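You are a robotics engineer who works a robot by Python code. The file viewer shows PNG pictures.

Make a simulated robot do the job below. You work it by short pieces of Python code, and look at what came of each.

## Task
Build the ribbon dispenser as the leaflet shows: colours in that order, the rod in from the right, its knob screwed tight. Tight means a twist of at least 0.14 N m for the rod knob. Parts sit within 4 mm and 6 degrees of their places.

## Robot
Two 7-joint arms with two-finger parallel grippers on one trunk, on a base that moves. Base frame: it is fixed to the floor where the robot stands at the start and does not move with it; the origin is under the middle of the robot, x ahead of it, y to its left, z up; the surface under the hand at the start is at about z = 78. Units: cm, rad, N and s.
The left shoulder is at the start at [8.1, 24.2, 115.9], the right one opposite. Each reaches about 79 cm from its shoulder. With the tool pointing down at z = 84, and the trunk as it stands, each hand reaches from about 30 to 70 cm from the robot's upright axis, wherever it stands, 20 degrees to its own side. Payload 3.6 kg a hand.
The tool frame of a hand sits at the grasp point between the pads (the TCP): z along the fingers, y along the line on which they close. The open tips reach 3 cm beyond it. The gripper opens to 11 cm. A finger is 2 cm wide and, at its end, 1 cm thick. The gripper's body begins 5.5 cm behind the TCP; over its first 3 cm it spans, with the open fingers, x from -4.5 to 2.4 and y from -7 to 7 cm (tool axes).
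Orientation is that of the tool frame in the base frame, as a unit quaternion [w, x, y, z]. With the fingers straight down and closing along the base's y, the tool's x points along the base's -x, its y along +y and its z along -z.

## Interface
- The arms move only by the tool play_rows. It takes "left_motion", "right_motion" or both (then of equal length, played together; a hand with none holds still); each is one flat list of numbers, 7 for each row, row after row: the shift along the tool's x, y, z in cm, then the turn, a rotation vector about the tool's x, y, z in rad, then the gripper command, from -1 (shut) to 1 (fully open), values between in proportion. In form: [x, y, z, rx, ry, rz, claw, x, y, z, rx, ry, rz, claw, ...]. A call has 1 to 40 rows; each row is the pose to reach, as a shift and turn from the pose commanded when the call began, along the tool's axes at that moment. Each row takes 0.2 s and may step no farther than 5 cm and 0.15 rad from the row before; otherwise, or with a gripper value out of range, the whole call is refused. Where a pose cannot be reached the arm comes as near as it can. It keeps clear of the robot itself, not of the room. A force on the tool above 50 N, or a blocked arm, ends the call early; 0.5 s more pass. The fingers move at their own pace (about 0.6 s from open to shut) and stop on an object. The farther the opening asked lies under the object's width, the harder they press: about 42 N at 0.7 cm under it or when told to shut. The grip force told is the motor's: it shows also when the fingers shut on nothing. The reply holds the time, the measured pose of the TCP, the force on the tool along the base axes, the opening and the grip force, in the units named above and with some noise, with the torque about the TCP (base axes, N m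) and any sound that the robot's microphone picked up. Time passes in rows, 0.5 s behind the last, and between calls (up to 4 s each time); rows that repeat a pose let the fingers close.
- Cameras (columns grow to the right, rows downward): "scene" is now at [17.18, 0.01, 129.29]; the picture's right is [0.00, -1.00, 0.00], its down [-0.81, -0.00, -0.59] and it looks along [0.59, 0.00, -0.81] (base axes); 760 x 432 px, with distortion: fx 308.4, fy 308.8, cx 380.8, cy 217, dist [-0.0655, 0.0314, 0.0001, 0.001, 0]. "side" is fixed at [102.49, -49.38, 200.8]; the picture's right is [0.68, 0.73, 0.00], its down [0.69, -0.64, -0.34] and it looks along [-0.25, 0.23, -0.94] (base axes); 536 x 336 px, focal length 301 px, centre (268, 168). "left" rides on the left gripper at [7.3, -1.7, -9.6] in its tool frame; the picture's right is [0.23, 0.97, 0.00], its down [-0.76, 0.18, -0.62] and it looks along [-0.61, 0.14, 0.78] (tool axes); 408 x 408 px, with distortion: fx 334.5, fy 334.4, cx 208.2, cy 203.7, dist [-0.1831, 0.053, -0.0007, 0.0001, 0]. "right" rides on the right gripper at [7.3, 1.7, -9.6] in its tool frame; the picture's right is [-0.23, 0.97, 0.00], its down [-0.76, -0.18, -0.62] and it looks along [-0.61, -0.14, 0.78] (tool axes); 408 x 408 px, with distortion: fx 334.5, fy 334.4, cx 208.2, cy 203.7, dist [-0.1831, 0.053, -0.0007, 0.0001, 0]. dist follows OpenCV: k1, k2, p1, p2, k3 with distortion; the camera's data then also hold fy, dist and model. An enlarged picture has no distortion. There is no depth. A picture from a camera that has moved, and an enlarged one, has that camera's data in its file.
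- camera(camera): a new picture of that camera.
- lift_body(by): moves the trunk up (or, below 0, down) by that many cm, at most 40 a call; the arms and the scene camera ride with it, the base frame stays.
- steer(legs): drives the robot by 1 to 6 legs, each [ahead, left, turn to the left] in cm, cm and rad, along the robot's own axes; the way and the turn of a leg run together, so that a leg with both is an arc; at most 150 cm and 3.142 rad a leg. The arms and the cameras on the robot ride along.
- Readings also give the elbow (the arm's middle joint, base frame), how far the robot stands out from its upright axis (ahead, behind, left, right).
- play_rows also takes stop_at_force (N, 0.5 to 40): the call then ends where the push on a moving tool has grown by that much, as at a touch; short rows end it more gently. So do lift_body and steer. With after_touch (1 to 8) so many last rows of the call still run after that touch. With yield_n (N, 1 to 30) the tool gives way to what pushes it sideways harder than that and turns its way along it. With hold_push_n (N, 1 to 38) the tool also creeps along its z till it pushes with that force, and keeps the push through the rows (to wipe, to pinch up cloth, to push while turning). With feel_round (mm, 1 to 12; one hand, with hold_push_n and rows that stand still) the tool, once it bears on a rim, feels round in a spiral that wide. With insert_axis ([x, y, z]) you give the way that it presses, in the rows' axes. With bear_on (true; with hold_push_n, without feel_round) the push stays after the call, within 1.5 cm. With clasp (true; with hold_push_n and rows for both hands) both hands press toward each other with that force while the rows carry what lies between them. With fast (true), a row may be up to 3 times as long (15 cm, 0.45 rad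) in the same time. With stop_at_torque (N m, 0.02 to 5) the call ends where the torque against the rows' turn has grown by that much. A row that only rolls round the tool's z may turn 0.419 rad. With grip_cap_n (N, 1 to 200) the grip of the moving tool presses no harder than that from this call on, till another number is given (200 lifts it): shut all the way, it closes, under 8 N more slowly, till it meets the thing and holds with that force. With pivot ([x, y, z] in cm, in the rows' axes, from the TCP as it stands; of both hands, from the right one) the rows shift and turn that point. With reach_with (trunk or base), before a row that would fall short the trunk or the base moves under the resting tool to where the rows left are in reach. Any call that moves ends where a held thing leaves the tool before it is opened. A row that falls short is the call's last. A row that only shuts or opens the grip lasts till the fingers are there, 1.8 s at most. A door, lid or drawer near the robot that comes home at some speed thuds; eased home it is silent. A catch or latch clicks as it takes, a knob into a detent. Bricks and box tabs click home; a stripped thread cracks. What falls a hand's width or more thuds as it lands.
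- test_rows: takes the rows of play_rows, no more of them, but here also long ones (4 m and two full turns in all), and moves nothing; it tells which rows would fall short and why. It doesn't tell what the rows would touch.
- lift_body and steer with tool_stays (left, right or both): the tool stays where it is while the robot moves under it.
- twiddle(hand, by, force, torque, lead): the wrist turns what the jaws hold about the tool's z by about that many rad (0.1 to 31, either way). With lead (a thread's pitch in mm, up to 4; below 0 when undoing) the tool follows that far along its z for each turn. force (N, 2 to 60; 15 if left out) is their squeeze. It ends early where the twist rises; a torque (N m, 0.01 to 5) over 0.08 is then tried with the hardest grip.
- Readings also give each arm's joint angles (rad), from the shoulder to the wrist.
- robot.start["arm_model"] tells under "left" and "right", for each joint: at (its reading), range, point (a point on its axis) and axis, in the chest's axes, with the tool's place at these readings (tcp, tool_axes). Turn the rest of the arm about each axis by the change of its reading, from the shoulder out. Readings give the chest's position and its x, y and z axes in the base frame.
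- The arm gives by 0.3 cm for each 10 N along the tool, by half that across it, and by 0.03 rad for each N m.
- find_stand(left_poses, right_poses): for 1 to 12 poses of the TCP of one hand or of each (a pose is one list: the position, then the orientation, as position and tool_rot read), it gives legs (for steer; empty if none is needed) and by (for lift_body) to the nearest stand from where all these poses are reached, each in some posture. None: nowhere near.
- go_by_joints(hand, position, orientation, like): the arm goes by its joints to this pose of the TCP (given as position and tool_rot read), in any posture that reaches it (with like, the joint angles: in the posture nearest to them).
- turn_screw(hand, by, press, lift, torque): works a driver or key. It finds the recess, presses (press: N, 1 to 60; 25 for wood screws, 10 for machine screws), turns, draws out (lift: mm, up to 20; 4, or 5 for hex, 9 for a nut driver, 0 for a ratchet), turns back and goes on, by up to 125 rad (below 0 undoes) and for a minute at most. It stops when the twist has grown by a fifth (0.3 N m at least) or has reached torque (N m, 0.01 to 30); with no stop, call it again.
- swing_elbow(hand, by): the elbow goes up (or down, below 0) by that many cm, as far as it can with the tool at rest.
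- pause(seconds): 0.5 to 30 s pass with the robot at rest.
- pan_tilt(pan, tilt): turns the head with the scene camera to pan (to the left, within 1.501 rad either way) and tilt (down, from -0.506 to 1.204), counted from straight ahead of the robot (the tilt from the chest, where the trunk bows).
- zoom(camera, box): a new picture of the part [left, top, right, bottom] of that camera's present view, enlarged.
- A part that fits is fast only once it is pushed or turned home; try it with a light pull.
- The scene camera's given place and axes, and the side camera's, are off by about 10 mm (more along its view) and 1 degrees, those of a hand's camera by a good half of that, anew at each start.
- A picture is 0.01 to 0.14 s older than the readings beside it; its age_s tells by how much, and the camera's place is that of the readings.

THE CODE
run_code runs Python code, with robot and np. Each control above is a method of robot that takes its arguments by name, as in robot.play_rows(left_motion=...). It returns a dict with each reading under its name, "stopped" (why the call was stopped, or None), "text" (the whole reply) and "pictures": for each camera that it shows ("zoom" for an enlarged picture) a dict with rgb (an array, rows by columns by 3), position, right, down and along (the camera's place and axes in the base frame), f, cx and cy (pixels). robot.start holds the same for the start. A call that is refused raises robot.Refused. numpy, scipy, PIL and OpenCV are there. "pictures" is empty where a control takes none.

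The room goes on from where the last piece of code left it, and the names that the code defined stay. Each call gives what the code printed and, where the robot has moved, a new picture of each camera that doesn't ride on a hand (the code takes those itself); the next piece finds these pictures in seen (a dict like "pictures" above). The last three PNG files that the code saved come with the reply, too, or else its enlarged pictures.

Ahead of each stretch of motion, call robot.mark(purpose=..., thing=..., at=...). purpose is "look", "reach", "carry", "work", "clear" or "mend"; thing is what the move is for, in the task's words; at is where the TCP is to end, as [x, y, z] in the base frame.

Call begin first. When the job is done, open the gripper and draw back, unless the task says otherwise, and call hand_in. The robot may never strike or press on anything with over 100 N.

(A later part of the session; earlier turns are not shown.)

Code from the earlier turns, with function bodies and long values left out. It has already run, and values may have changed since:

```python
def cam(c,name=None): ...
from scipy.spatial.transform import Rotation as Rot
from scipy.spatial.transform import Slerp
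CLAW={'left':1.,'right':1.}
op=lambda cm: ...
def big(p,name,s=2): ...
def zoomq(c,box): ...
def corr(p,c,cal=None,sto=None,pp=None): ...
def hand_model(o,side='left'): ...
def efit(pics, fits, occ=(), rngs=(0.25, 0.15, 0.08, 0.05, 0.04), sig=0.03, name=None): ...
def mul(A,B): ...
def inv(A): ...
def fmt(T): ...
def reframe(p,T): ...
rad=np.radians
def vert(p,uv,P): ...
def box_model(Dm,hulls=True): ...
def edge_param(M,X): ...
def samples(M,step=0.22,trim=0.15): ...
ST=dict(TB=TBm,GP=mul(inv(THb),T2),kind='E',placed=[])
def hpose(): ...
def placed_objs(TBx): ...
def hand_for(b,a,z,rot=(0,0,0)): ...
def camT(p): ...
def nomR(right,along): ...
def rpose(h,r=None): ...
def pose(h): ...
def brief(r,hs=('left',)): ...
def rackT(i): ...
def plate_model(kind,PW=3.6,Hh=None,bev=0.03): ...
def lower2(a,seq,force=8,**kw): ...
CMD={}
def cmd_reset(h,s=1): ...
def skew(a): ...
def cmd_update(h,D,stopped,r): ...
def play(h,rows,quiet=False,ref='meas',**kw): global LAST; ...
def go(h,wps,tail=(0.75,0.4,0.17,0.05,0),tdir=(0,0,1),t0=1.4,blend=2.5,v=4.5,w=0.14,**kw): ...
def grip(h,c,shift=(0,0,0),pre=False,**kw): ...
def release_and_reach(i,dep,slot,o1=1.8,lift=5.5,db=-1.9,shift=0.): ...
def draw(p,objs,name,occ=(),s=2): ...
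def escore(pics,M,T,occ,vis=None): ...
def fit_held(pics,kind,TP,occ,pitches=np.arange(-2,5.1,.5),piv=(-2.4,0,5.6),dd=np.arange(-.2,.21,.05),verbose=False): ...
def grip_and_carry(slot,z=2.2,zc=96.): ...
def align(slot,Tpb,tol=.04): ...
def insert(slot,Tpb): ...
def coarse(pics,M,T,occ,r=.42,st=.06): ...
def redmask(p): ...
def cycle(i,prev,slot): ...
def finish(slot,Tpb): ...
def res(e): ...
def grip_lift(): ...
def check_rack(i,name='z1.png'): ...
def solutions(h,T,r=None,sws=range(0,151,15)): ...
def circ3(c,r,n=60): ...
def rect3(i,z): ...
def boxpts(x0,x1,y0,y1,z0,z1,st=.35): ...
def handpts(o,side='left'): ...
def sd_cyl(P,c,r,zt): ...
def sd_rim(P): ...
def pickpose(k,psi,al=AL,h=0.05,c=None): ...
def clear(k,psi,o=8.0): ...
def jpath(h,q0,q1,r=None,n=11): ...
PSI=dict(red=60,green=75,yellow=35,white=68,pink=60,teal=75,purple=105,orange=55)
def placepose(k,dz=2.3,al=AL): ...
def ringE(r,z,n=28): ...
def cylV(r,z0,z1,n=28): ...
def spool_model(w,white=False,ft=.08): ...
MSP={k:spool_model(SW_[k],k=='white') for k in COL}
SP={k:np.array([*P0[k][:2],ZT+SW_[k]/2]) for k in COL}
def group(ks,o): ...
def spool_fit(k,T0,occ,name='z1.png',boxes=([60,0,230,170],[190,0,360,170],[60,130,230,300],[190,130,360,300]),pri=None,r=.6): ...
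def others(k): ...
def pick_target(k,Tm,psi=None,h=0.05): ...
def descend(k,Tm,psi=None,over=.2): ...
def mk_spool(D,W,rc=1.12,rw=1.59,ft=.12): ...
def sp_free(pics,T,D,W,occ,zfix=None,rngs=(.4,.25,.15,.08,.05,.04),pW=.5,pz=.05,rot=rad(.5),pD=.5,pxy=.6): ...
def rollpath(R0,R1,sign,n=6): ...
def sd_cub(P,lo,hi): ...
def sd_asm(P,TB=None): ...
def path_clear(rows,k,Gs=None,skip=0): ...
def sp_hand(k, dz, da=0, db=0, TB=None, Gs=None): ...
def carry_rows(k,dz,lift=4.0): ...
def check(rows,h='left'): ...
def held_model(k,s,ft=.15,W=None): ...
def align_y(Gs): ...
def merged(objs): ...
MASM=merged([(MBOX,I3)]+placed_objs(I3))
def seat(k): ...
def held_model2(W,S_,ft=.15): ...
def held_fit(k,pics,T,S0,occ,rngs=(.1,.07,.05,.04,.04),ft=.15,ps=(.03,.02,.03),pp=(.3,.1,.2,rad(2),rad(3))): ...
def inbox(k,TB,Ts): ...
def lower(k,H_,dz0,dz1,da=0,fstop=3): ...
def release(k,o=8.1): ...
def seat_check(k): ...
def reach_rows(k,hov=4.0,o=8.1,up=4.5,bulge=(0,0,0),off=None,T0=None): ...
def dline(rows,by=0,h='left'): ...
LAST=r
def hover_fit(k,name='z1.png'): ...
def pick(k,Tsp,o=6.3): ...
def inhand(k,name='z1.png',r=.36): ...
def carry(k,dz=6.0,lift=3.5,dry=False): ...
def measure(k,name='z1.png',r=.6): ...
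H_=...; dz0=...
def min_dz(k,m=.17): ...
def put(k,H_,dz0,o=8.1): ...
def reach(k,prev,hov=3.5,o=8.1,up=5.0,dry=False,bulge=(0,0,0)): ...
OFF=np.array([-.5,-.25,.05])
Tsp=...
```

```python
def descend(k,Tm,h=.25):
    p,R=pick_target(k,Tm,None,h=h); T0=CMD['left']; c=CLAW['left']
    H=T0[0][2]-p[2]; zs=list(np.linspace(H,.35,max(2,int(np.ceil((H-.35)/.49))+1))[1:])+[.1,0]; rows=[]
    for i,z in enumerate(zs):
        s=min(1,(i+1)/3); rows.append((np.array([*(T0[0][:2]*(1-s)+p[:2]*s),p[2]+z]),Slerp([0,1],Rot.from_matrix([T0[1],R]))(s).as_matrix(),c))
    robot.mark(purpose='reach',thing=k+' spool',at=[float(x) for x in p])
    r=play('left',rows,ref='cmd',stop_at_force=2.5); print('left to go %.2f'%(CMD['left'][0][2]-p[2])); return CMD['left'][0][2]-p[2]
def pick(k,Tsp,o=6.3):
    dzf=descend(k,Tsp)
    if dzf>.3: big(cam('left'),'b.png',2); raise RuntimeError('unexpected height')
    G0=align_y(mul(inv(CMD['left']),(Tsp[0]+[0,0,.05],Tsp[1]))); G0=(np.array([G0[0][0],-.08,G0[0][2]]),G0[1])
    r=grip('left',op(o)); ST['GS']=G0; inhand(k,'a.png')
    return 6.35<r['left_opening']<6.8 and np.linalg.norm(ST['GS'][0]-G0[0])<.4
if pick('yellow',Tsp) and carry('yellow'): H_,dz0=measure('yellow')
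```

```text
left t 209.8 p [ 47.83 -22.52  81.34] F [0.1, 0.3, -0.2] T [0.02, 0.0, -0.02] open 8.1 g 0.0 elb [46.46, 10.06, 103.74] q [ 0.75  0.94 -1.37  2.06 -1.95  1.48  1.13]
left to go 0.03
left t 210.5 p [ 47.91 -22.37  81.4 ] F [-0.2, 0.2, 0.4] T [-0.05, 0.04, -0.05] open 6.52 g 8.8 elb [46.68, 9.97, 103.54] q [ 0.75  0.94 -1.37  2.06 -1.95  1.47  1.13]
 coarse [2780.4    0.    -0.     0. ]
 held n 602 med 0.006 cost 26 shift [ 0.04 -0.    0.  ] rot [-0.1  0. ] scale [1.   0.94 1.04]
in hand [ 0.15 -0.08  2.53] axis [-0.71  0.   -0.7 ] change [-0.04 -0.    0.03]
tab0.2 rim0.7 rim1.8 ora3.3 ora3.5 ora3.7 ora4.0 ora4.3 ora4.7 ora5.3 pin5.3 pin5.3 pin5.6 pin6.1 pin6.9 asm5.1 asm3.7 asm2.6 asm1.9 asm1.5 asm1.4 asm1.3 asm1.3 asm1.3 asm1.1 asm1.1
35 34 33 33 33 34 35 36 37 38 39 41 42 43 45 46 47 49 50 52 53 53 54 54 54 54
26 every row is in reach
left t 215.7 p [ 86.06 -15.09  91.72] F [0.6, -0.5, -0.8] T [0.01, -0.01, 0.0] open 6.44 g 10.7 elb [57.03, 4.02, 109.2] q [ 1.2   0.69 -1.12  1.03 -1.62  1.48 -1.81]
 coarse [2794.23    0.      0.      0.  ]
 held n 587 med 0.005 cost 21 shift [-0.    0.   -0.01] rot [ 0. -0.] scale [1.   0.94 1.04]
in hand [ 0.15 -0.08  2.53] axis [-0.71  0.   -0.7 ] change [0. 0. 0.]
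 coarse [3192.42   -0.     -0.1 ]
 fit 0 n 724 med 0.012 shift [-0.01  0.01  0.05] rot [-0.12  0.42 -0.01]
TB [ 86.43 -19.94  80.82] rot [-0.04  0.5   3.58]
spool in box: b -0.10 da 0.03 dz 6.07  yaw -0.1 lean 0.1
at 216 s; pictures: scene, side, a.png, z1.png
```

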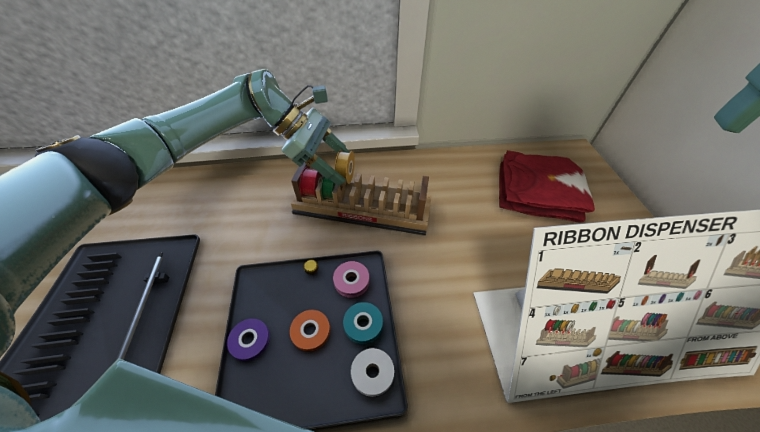

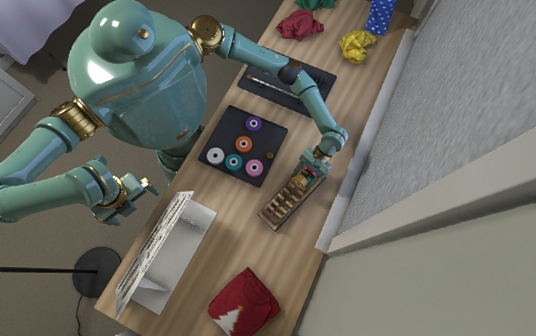

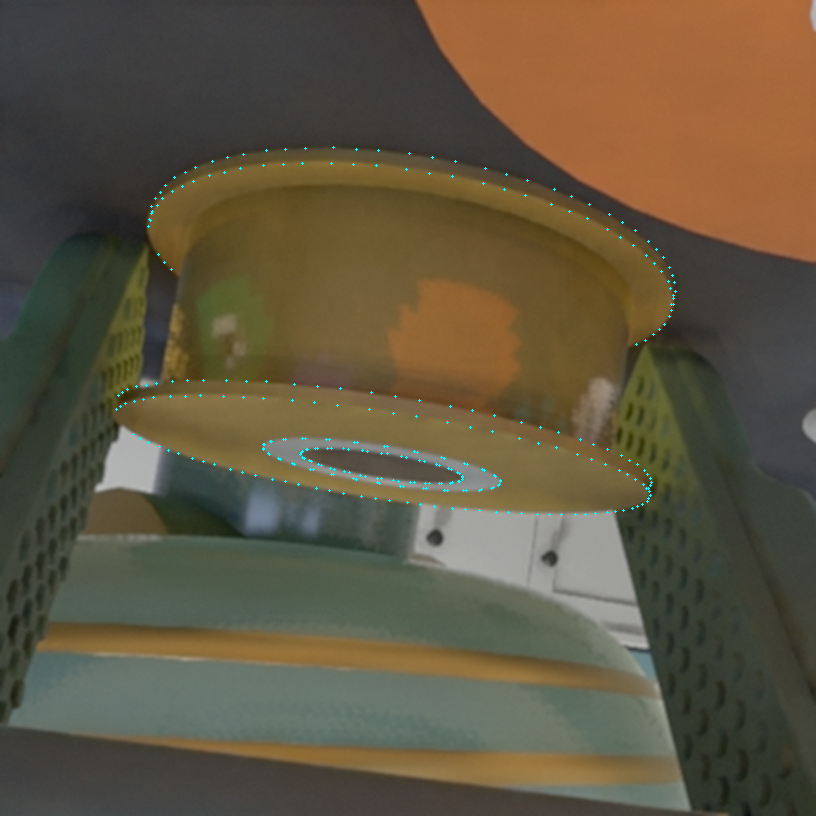

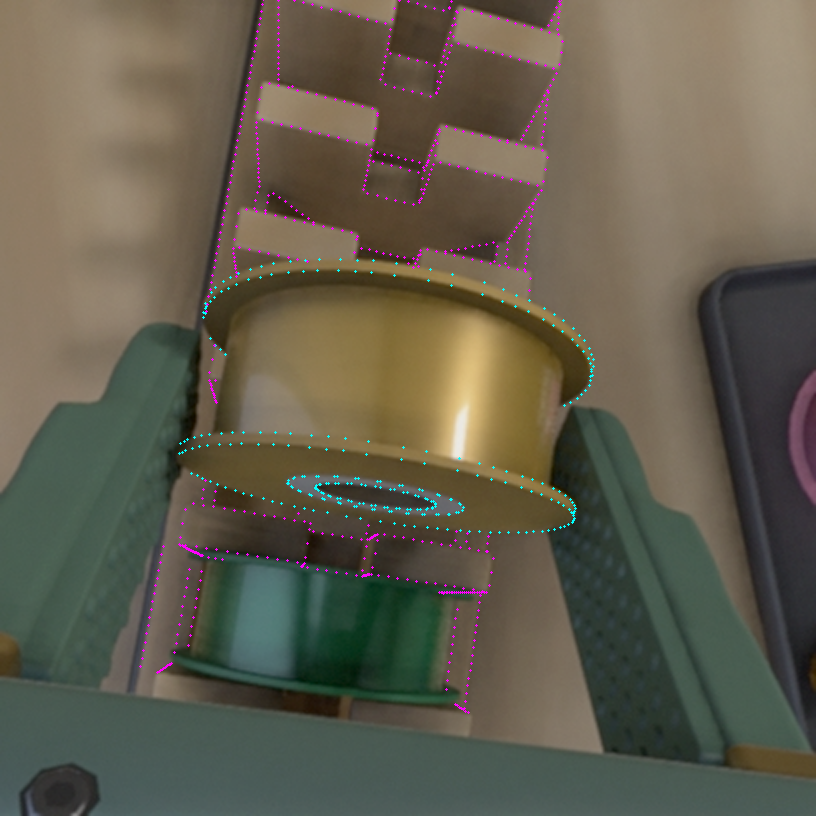

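```python
put('yellow',H_,dz0,o=8.0)
print([(psi,round(clear('white',psi,8.0)[0],2)) for psi in range(20,125,8)])
reach('white','yellow',o=8.0,up=6,dry=True)
```

```text
release height 1.9
finger clearance 0.19
left t 218.5 p [ 86.15 -15.04  87.45] F [-0.2, 0.3, 0.1] T [0.03, -0.01, 0.03] open 6.44 g 10.7 elb [57.6, 2.32, 107.57] q [ 1.16  0.63 -1.13  0.9  -1.6   1.46 -1.91]
 coarse [2814.83    0.      0.      0.  ]
 held n 566 med 0.005 cost 21 shift [0. 0. 0.] rot [ 0. -0.] scale [1.   0.94 1.04]
in hand [ 0.15 -0.08  2.53] axis [-0.71  0.   -0.7 ] change [-0.  0.  0.]
left t 219.6 p [ 86.16 -15.03  87.52] F [-0.5, 0.0, 1.0] T [0.02, -0.01, 0.01] open 8.05 g 0.1 elb [57.6, 2.32, 107.57] q [ 1.16  0.63 -1.13  0.89 -1.6   1.46 -1.91]
 coarse [2672.38    0.      0.  ]
 fit 0 n 691 med 0.010 shift [-0.03  0.01  0.02] rot [ 0.2  -0.15 -0.01]
 fit 0 n 261 med 0.006 shift [-0.03  0.12  0.04] rot [-0.11  0.02 -0.  ]
spool in box: b -0.03 da 0.05 dz -0.12  yaw -0.0 lean -0.1
[ 86.41 -19.93  80.84] rot [0.16 0.36 3.57]
[(20, np.float64(-0.27)), (28, np.float64(-0.29)), (36, np.float64(-0.25)), (44, np.float64(-0.26)), (52, np.float64(-0.28)), (60, np.float64(-0.0)), (68, np.float64(0.31)), (76, np.float64(0.14)), (84, np.float64(-0.13)), (92, np.float64(-0.4)), (100, np.float64(-0.4)), (108, np.float64(-0.3)), (116, np.float64(-0.19)), (124, np.float64(-0.25))]
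asm1.0 asm3.5 asm2.7 asm1.9 asm1.7 asm2.5 asm3.6 asm4.6 asm6.3 pin7.3 pin6.3 pin5.9 pin5.5 pin5.1 pin4.8 tea4.4 tea4.1 tea3.9 whi4.0 whi3.4 whi3.1 whi2.9 whi2.8 whi2.3 whi2.0 whi1.9 whi1.8
55 53 51 50 49 47 46 44 43 42 41 39 38 37 36 35 34 33 33 32 32 31 31 32 32 32 32
27 every row is in reach
at 220 s; pictures: scene, side, b.png
```

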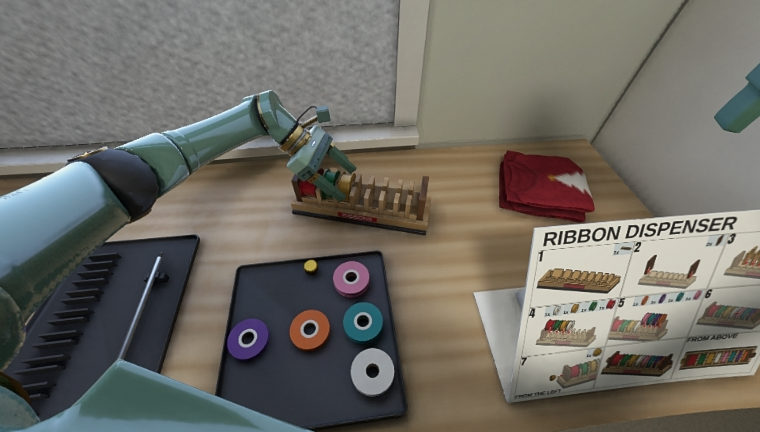

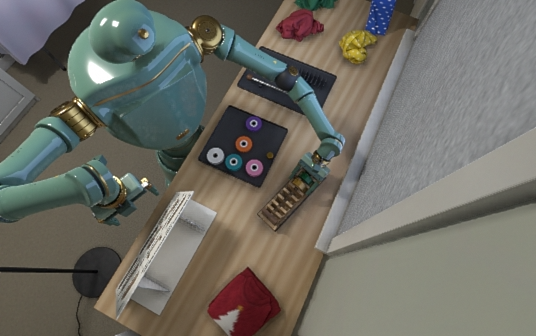

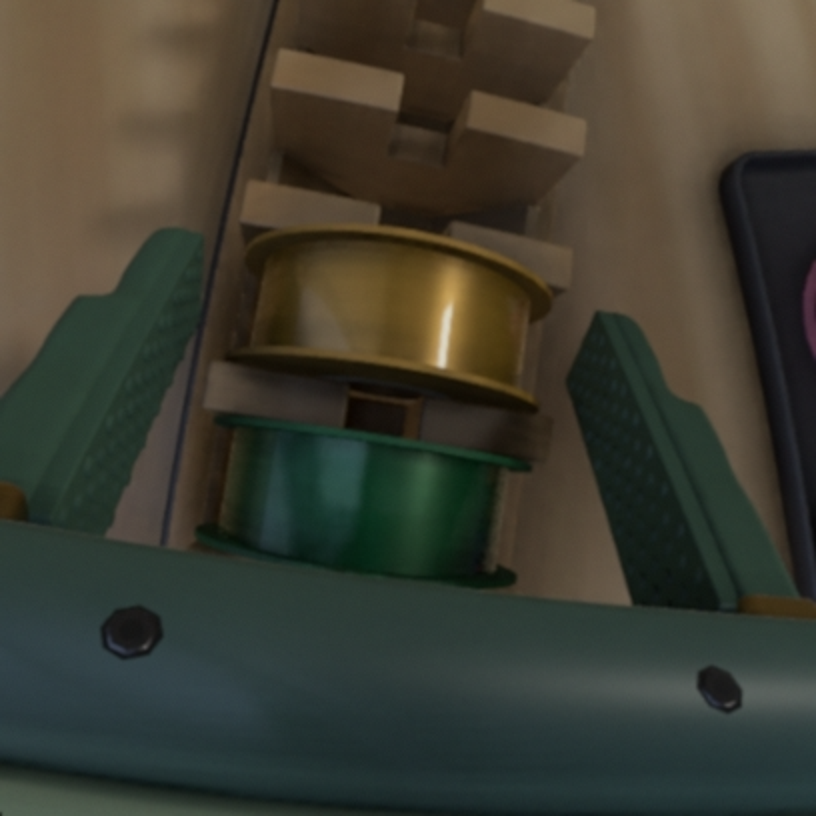

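```python
OFF=np.array([-.6,-.1,0])
print([(psi,round(clear('white',psi,7.7)[0],2),clear('white',psi,7.7)[1]) for psi in range(62,80,3)])
PSI['white']=70
if reach('white','yellow',o=7.7,up=6,hov=3.2): Tsp=hover_fit('white')
big(zoomq('scene',[310,320,440,410]),'a.png',2)
```

```text
[(62, np.float64(0.13), 'rim'), (65, np.float64(0.28), 'rim'), (68, np.float64(0.37), 'rim'), (71, np.float64(0.38), 'teal'), (74, np.float64(0.2), 'teal'), (77, np.float64(0.14), 'teal')]
asm1.0 asm3.4 asm2.7 asm1.9 asm1.8 asm2.6 asm3.8 asm4.8 asm6.5 pin7.3 pin6.3 pin6.0 pin5.5 pin5.0 pin4.7 tea4.3 tea3.9 tea3.7 whi3.8 whi3.1 whi2.8 whi2.6 whi2.5 whi2.0 whi1.7 whi1.5 whi1.5
54 53 51 50 49 47 46 44 43 42 40 39 38 37 36 35 34 33 32 32 31 31 31 31 31 32 32
27 every row is in reach
left t 225.1 p [ 52.2  -30.58  84.31] F [0.0, -0.1, -0.4] T [0.0, -0.04, 0.0] open 7.73 g 0.1 elb [44.8, 8.36, 100.68] q [ 0.59  0.85 -1.16  2.19 -2.14  1.16  1.94]
 coarse [1629.05    0.16    0.08]
 held n 489 med 0.007 cost 25 shift [-0.07 -0.21 -0.07] rot [0.2 0.2] scale [1.   1.   1.04]
W 1.88 offset [-0.5  -0.35 -0.06] in hand [ 2.3  -0.01  5.14]
at 225 s; pictures: scene, side, z1.png, a.png
```

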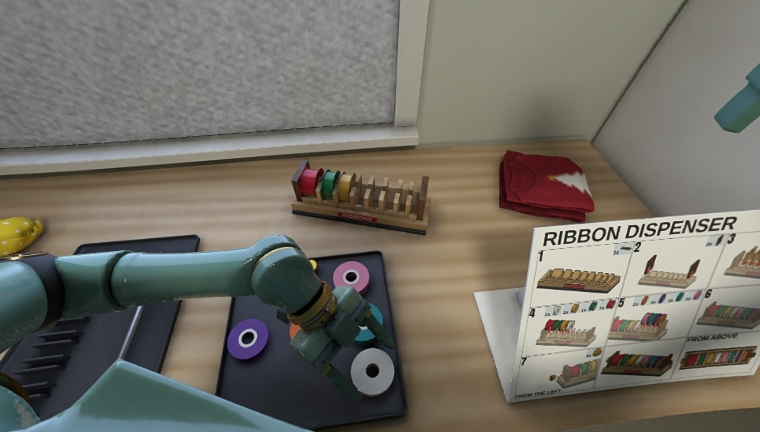

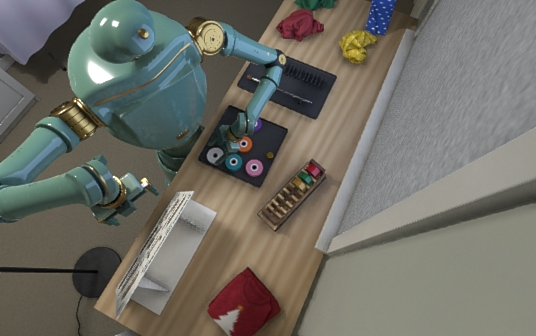

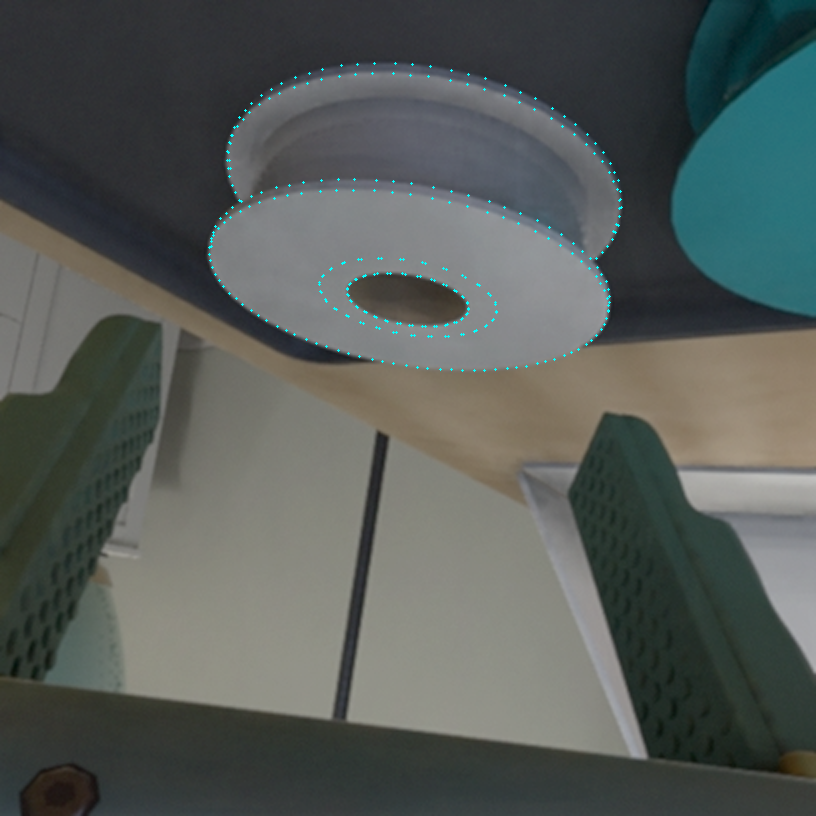

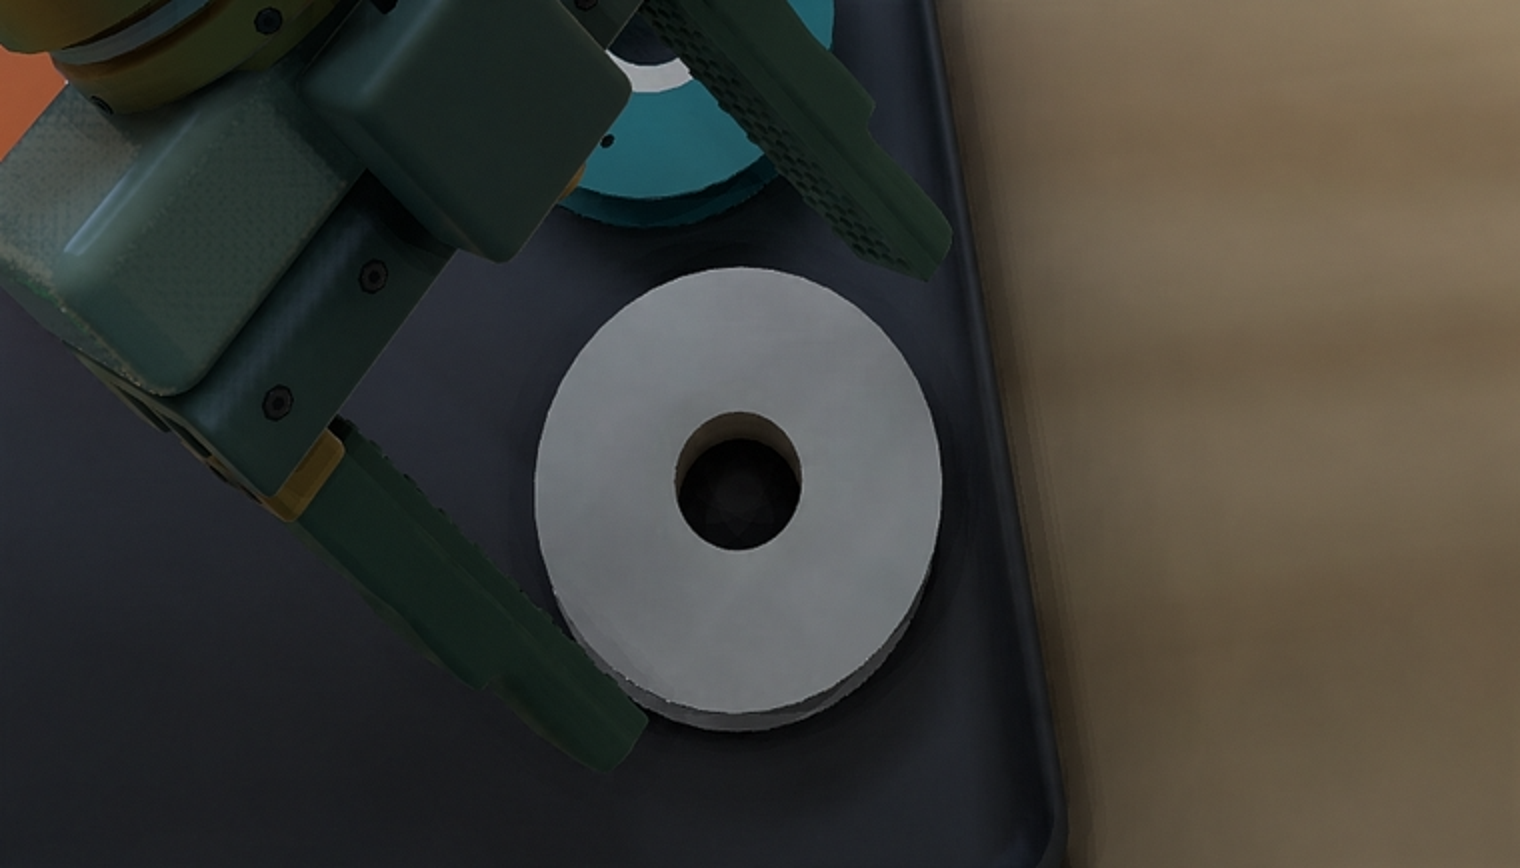

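```python
descend.__defaults__=(.18,)
if pick('white',Tsp) and carry('white'): H_,dz0=measure('white')
```

```text
left t 227.1 p [ 52.19 -30.82  81.25] F [0.5, -0.2, -1.2] T [0.0, -0.01, -0.02] open 7.73 g 0.1 elb [44.95, 7.59, 99.68] q [ 0.57  0.83 -1.2   2.1  -2.13  1.09  1.88]
left to go -0.01
left t 228.0 p [ 52.16 -30.86  81.27] F [0.6, -0.5, 0.4] T [0.01, 0.02, 0.0] open 6.49 g 10.7 elb [44.59, 7.77, 99.71] q [ 0.57  0.82 -1.2   2.1  -2.13  1.1   1.89]
 coarse [2477.78    0.     -0.      0.  ]
 held n 541 med 0.008 cost 30 shift [ 0.08  0.01 -0.02] rot [-0.  -0.1] scale [1.   0.95 1.05]
in hand [ 0.12 -0.07  2.86] axis [-0.71  0.   -0.71] change [-0.04  0.01  0.07]
tab0.2 rim0.6 rim1.8 tea2.7 tea3.1 tea3.3 tea3.3 tea3.7 tea4.1 tea4.5 pin4.8 pin5.1 pin5.5 pin5.7 pin6.2 asm6.5 asm4.8 asm3.7 asm2.8 asm2.1 asm1.9 asm1.8 asm1.5 asm1.4 asm1.4 asm1.3 asm1.2 asm1.1
34 33 32 32 32 33 33 34 35 36 37 38 39 41 42 43 45 46 47 49 50 52 53 53 53 53 53 53
28 every row is in reach
left t 234.0 p [ 86.42 -18.24  91.77] F [0.2, -0.6, 0.2] T [-0.04, 0.02, 0.01] open 6.49 g 10.8 elb [58.11, 2.64, 109.21] q [ 1.23  0.64 -1.15  1.04 -1.61  1.44 -1.73]
 coarse [2487.31    0.      0.      0.  ]
 held n 527 med 0.007 cost 22 shift [-0. -0. -0.] rot [-0. -0.] scale [1.   0.95 1.05]
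in hand [ 0.12 -0.07  2.86] axis [-0.71  0.   -0.71] change [ 0. -0.  0.]
 coarse [3345.91   -0.1    -0.1 ]
 fit 0 n 813 med 0.012 shift [0.03 0.04 0.02] rot [ 0.05 -0.1   0.09]
TB [ 86.58 -19.97  80.83] rot [0.01 0.4  3.66]
spool in box: b 0.06 da 0.02 dz 6.01  yaw 0.1 lean 0.1
at 234 s; pictures: scene, side, a.png, z1.png
```

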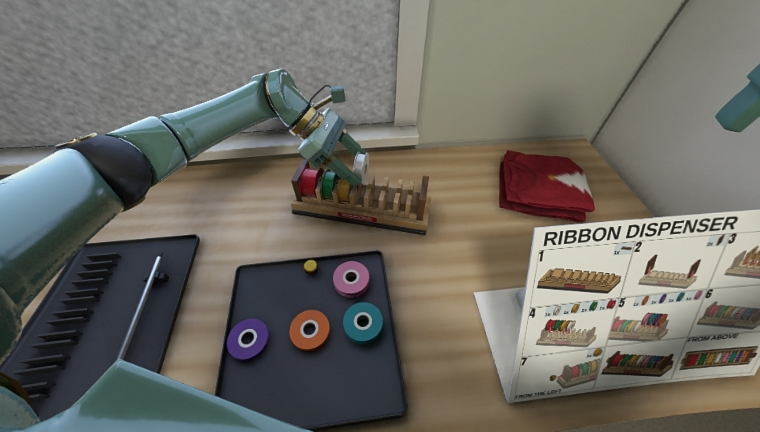

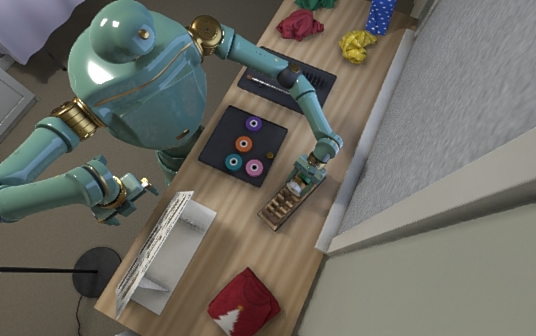

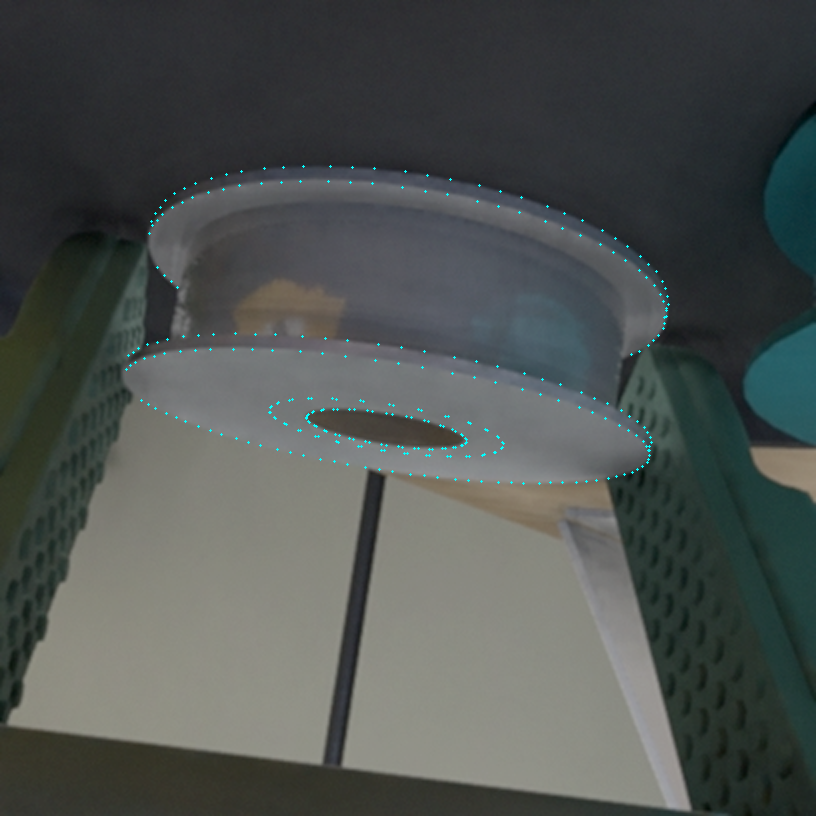

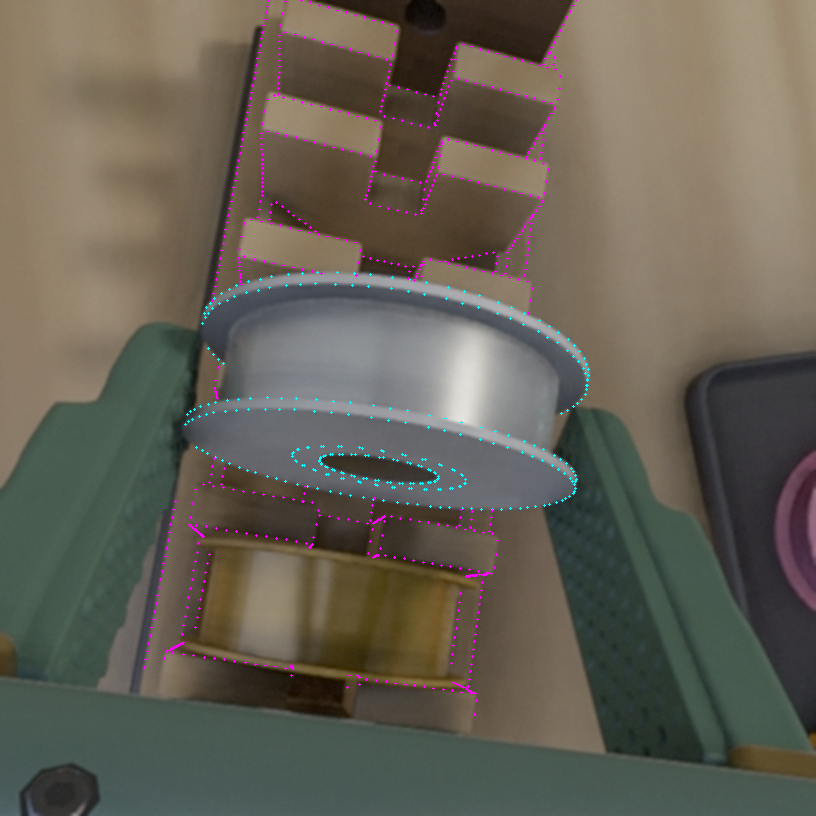

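```python
if put('white',H_,dz0,o=8.0):
    print([(psi,round(clear('pink',psi,8.0)[0],2),clear('pink',psi,8.0)[1]) for psi in range(30,100,10)])
    OFF=np.array([-.55,-.25,0])
    if reach('pink','white',o=8.0,up=6,hov=3.2): Tsp=hover_fit('pink')
```

```text
release height 2.15
finger clearance 0.18
left t 236.6 p [ 86.29 -18.42  88.06] F [-1.0, -0.2, -0.7] T [0.02, -0.02, 0.01] open 6.49 g 10.0 elb [58.08, 1.47, 107.6] q [ 1.18  0.6  -1.16  0.96 -1.59  1.4  -1.8 ]
 coarse [2453.73    0.      0.      0.  ]
 held n 555 med 0.007 cost 27 shift [-0.01 -0.   -0.  ] rot [0.  0.1] scale [1.   0.95 1.05]
in hand [ 0.13 -0.07  2.86] axis [-0.71  0.   -0.71] change [ 0. -0. -0.]
left t 237.6 p [ 86.3  -18.37  88.07] F [-0.1, -0.2, -0.5] T [0.04, 0.0, -0.01] open 8.01 g 0.1 elb [58.3, 1.37, 107.59] q [ 1.18  0.6  -1.15  0.94 -1.59  1.41 -1.82]
 coarse [2572.93    0.      0.  ]
 fit 0 n 755 med 0.012 shift [-0.03 -0.02 -0.12] rot [ 0.01  0.11 -0.01]
 fit 0 n 232 med 0.009 shift [-0.03 -0.03  0.09] rot [ 1.5   0.17 -0.  ]
spool in box: b -0.03 da 0.09 dz 0.03  yaw -0.2 lean 1.5
[ 86.55 -19.99  80.71] rot [0.02 0.51 3.65]
[(30, np.float64(1.31), 'rim'), (40, np.float64(1.37), 'rim'), (50, np.float64(1.45), 'rim'), (60, np.float64(1.09), 'rim'), (70, np.float64(0.74), 'rim'), (80, np.float64(0.46), 'rim'), (90, np.float64(0.32), 'rim')]
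asm1.4 asm4.1 asm3.4 asm2.6 asm1.9 asm1.5 asm1.6 asm1.8 asm2.4 asm3.0 asm4.3 asm5.7 asm6.8 asm5.9 asm5.2 pin4.6 pin4.0 pin3.5 pin3.2 pin2.9 pin2.6 pin2.5 pin2.0 pin1.7 pin1.5 pin1.5
54 53 52 51 51 50 50 49 49 48 48 47 47 46 46 46 46 45 45 45 45 45 45 45 45 45
26 every row is in reach
left t 243.1 p [ 67.69 -22.39  84.33] F [0.0, 0.4, 0.2] T [0.0, 0.02, 0.01] open 8.01 g 0.2 elb [52.5, 6.79, 105.42] q [ 0.99  0.8  -1.26  1.57 -1.67  1.47  1.16]
 coarse [2703.98    0.      0.  ]
 held n 615 med 0.004 cost 22 shift [-0.04 -0.06 -0.  ] rot [0.1 0.2] scale [1.   1.   1.04]
W 1.88 offset [-0.59 -0.31 -0.04] in hand [ 2.43 -0.08  5.02]
at 243 s; pictures: scene, side, b.png, z1.png
```

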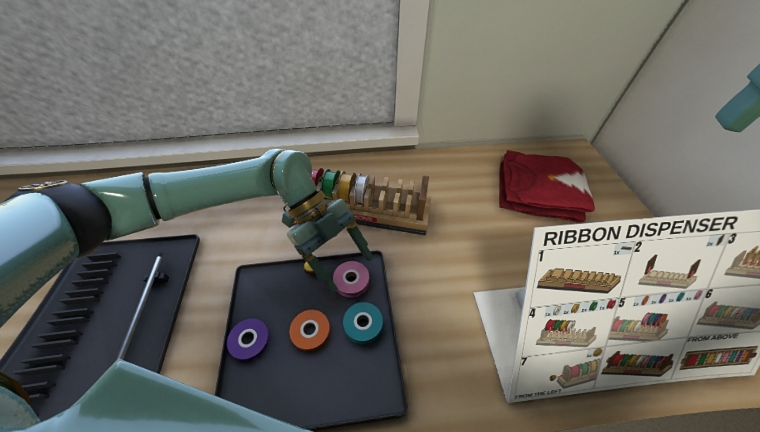

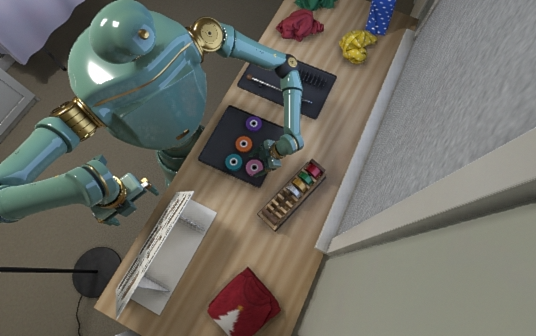

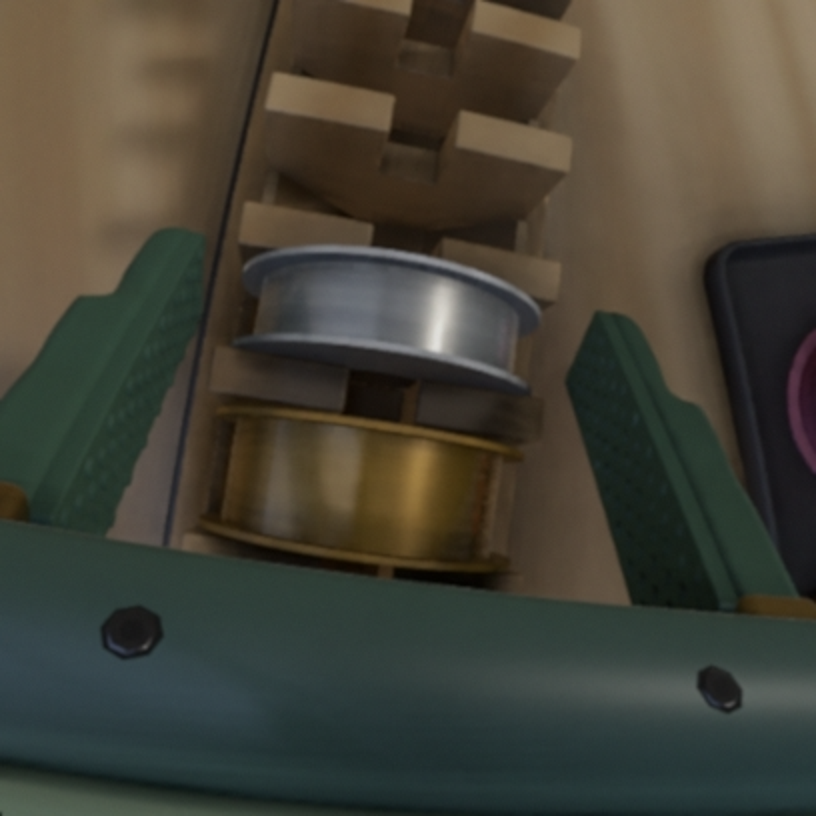

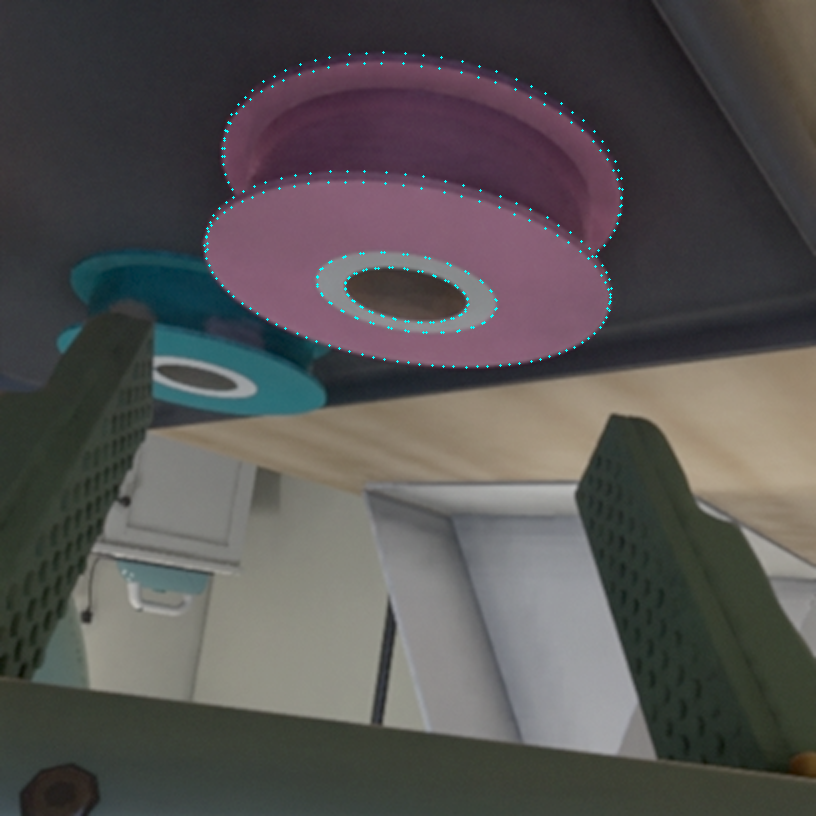

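```python
if pick('pink',Tsp) and carry('pink',lift=5): H_,dz0=measure('pink')
```

```text
left t 245.1 p [ 67.75 -22.3   81.21] F [-0.4, 1.0, -0.4] T [-0.02, -0.02, 0.01] open 8.01 g 0.0 elb [52.31, 5.93, 104.64] q [ 0.96  0.76 -1.28  1.48 -1.67  1.44  1.1 ]
left to go 0.00
left t 245.7 p [ 67.78 -22.29  81.2 ] F [0.5, -0.2, 1.5] T [0.03, 0.08, -0.02] open 6.56 g 9.8 elb [52.6, 5.71, 104.15] q [ 0.96  0.76 -1.28  1.48 -1.67  1.44  1.1 ]
 coarse [3262.85    0.     -0.      0.  ]
 held n 651 med 0.006 cost 26 shift [ 0.07  0.   -0.02] rot [ 0.1 -0. ] scale [1.   0.95 1.05]
in hand [ 0.15 -0.08  2.85] axis [-0.71  0.01 -0.71] change [-0.03  0.    0.07]
tab0.2 tab0.9 tea1.7 tea4.0 tea4.9 asm5.0 asm4.6 asm4.6 asm4.8 asm5.2 asm5.8 asm5.5 asm4.7 asm3.9 asm2.7 asm2.1 asm1.7 asm1.2 asm0.9 asm1.0 asm1.0 asm1.3 asm1.4 asm1.4 asm1.4 asm1.3 asm1.1 asm1.1
47 47 46 45 45 45 45 46 46 46 47 47 48 48 49 49 50 50 51 51 52 52 53 53 53 53 53 53
28 every row is in reach
left t 251.5 p [ 86.77 -21.6   91.78] F [-0.4, 0.1, 0.6] T [0.05, 0.0, 0.02] open 6.5 g 10.8 elb [59.09, 1.31, 108.98] q [ 1.24  0.59 -1.18  1.06 -1.61  1.38 -1.66]
 coarse [3198.77    0.      0.      0.  ]
 held n 651 med 0.005 cost 19 shift [-0.01  0.   -0.  ] rot [0. 0.] scale [1.   0.94 1.06]
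in hand [ 0.15 -0.07  2.85] axis [-0.71  0.01 -0.71] change [ 0.  0. -0.]
 coarse [2973.36    0.2    -0.  ]
 fit 0 n 685 med 0.009 shift [-0.01 -0.04 -0.07] rot [ 0.09 -0.11 -0.1 ]
TB [ 86.37 -20.06  80.79] rot [0.1  0.3  3.56]
spool in box: b 0.17 da -0.02 dz 6.04  yaw 0.1 lean 0.0
at 252 s; pictures: scene, side, a.png, z1.png
```

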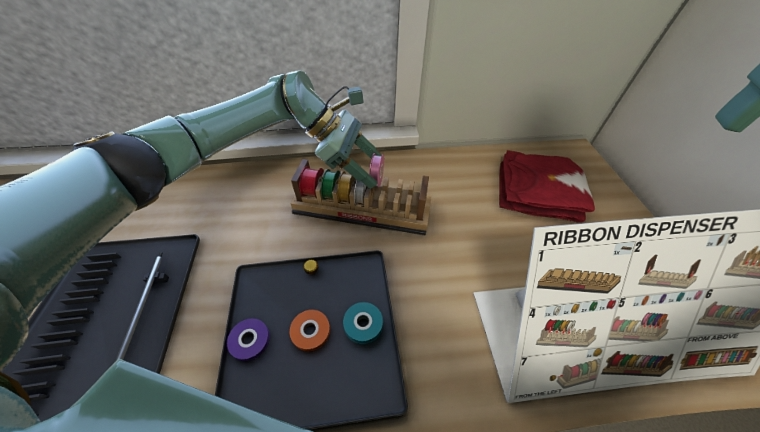

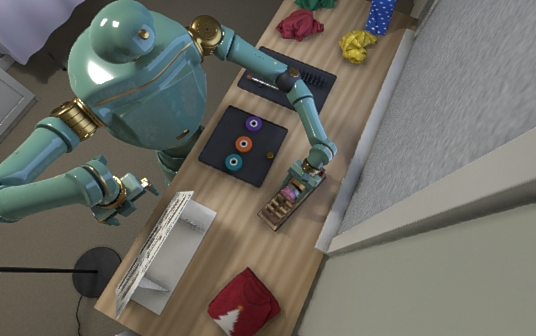

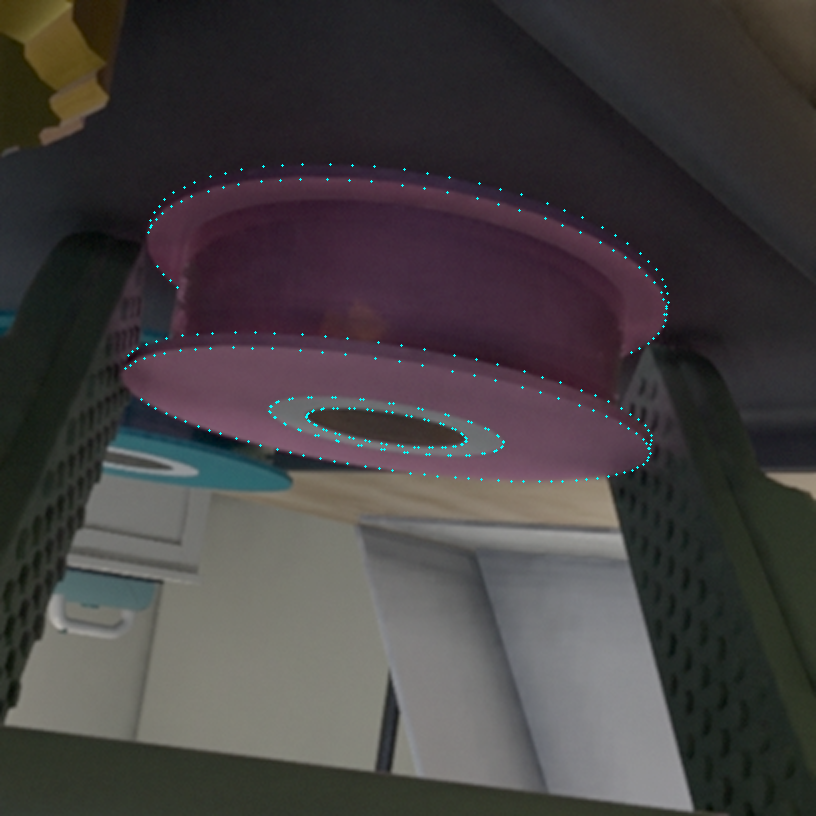

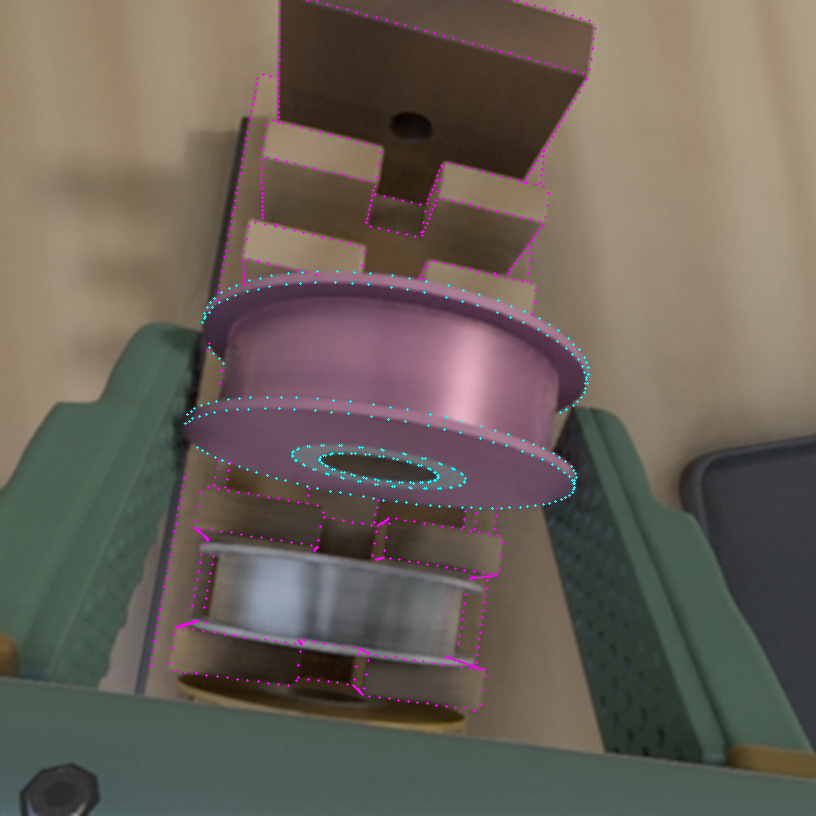

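```python
if put('pink',H_,dz0,o=8.0):
    cl=[(psi,round(clear('teal',psi,8.0)[0],2),clear('teal',psi,8.0)[1]) for psi in range(30,100,10)]; print(cl)
    PSI['teal']=max([c for c in cl if c[0] in (50,60,70)],key=lambda c:min(c[1],.9)-c[0]*1e-3)[0]; print(PSI['teal'])
    if reach('teal','pink',o=8.0,up=6,hov=3.2): Tsp=hover_fit('teal')
```

```text
release height 2.2
finger clearance 0.18
left t 254.0 p [ 86.42 -21.5   87.84] F [-0.4, -0.7, 0.5] T [-0.05, 0.01, 0.0] open 6.5 g 11.0 elb [58.75, 0.21, 107.36] q [ 1.18  0.56 -1.18  0.97 -1.6   1.35 -1.74]
 coarse [3024.92    0.      0.      0.  ]
 held n 626 med 0.005 cost 21 shift [-0. -0.  0.] rot [-0.  0.] scale [1.   0.94 1.05]
in hand [ 0.15 -0.08  2.84] axis [-0.71  0.01 -0.71] change [ 0. -0. -0.]
left t 254.7 p [ 86.42 -21.53  87.8 ] F [0.4, 0.0, 0.1] T [-0.01, 0.02, -0.02] open 7.96 g 0.1 elb [58.75, 0.21, 107.36] q [ 1.18  0.55 -1.18  0.97 -1.6   1.35 -1.74]
 coarse [2728.1   -0.2    0.1]
 fit 0 n 706 med 0.011 shift [-0.04 -0.03  0.  ] rot [-0.03  0.    0.09]
 fit 0 n 304 med 0.006 shift [-0.04  0.24  0.01] rot [-0.01 -0.01 -0.  ]
spool in box: b -0.04 da 0.01 dz -0.24  yaw 0.0 lean -0.0
[ 86.51 -19.95  80.74] rot [0.07 0.3  3.65]
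[(30, np.float64(-0.11), 'rim'), (40, np.float64(-0.0), 'rim'), (50, np.float64(0.24), 'rim'), (60, np.float64(0.55), 'rim'), (70, np.float64(0.95), 'rim'), (80, np.float64(1.47), 'rim'), (90, np.float64(2.14), 'rim')]
70
asm1.3 asm4.0 asm3.3 asm2.5 asm2.0 asm2.1 asm2.6 asm3.3 asm4.2 asm5.6 asm7.3 rim7.2 rim6.7 rim6.8 tab6.7 tea6.0 tea4.9 tea4.0 tea3.5 tea3.1 tea2.8 tea2.6 tea2.5 tea2.0 tea1.7 tea1.5 tea1.5
54 52 51 50 49 48 47 46 45 44 43 43 42 41 40 39 39 38 37 37 37 36 36 37 37 37 37
27 every row is in reach
left t 260.3 p [ 59.74 -26.88  84.35] F [-0.8, 0.2, -0.5] T [0.0, 0.02, -0.02] open 7.96 g 0.0 elb [47.9, 8.95, 103.69] q [ 0.79  0.89 -1.21  1.97 -1.84  1.16  1.69]
 coarse [2305.32    0.08    0.08]
 held n 606 med 0.005 cost 25 shift [-0.04 -0.16 -0.06] rot [0.2 0.1] scale [1.   1.   1.04]
W 1.88 offset [-0.51 -0.43 -0.03] in hand [ 2.41 -0.02  5.05]
at 260 s; pictures: scene, side, b.png, z1.png
```

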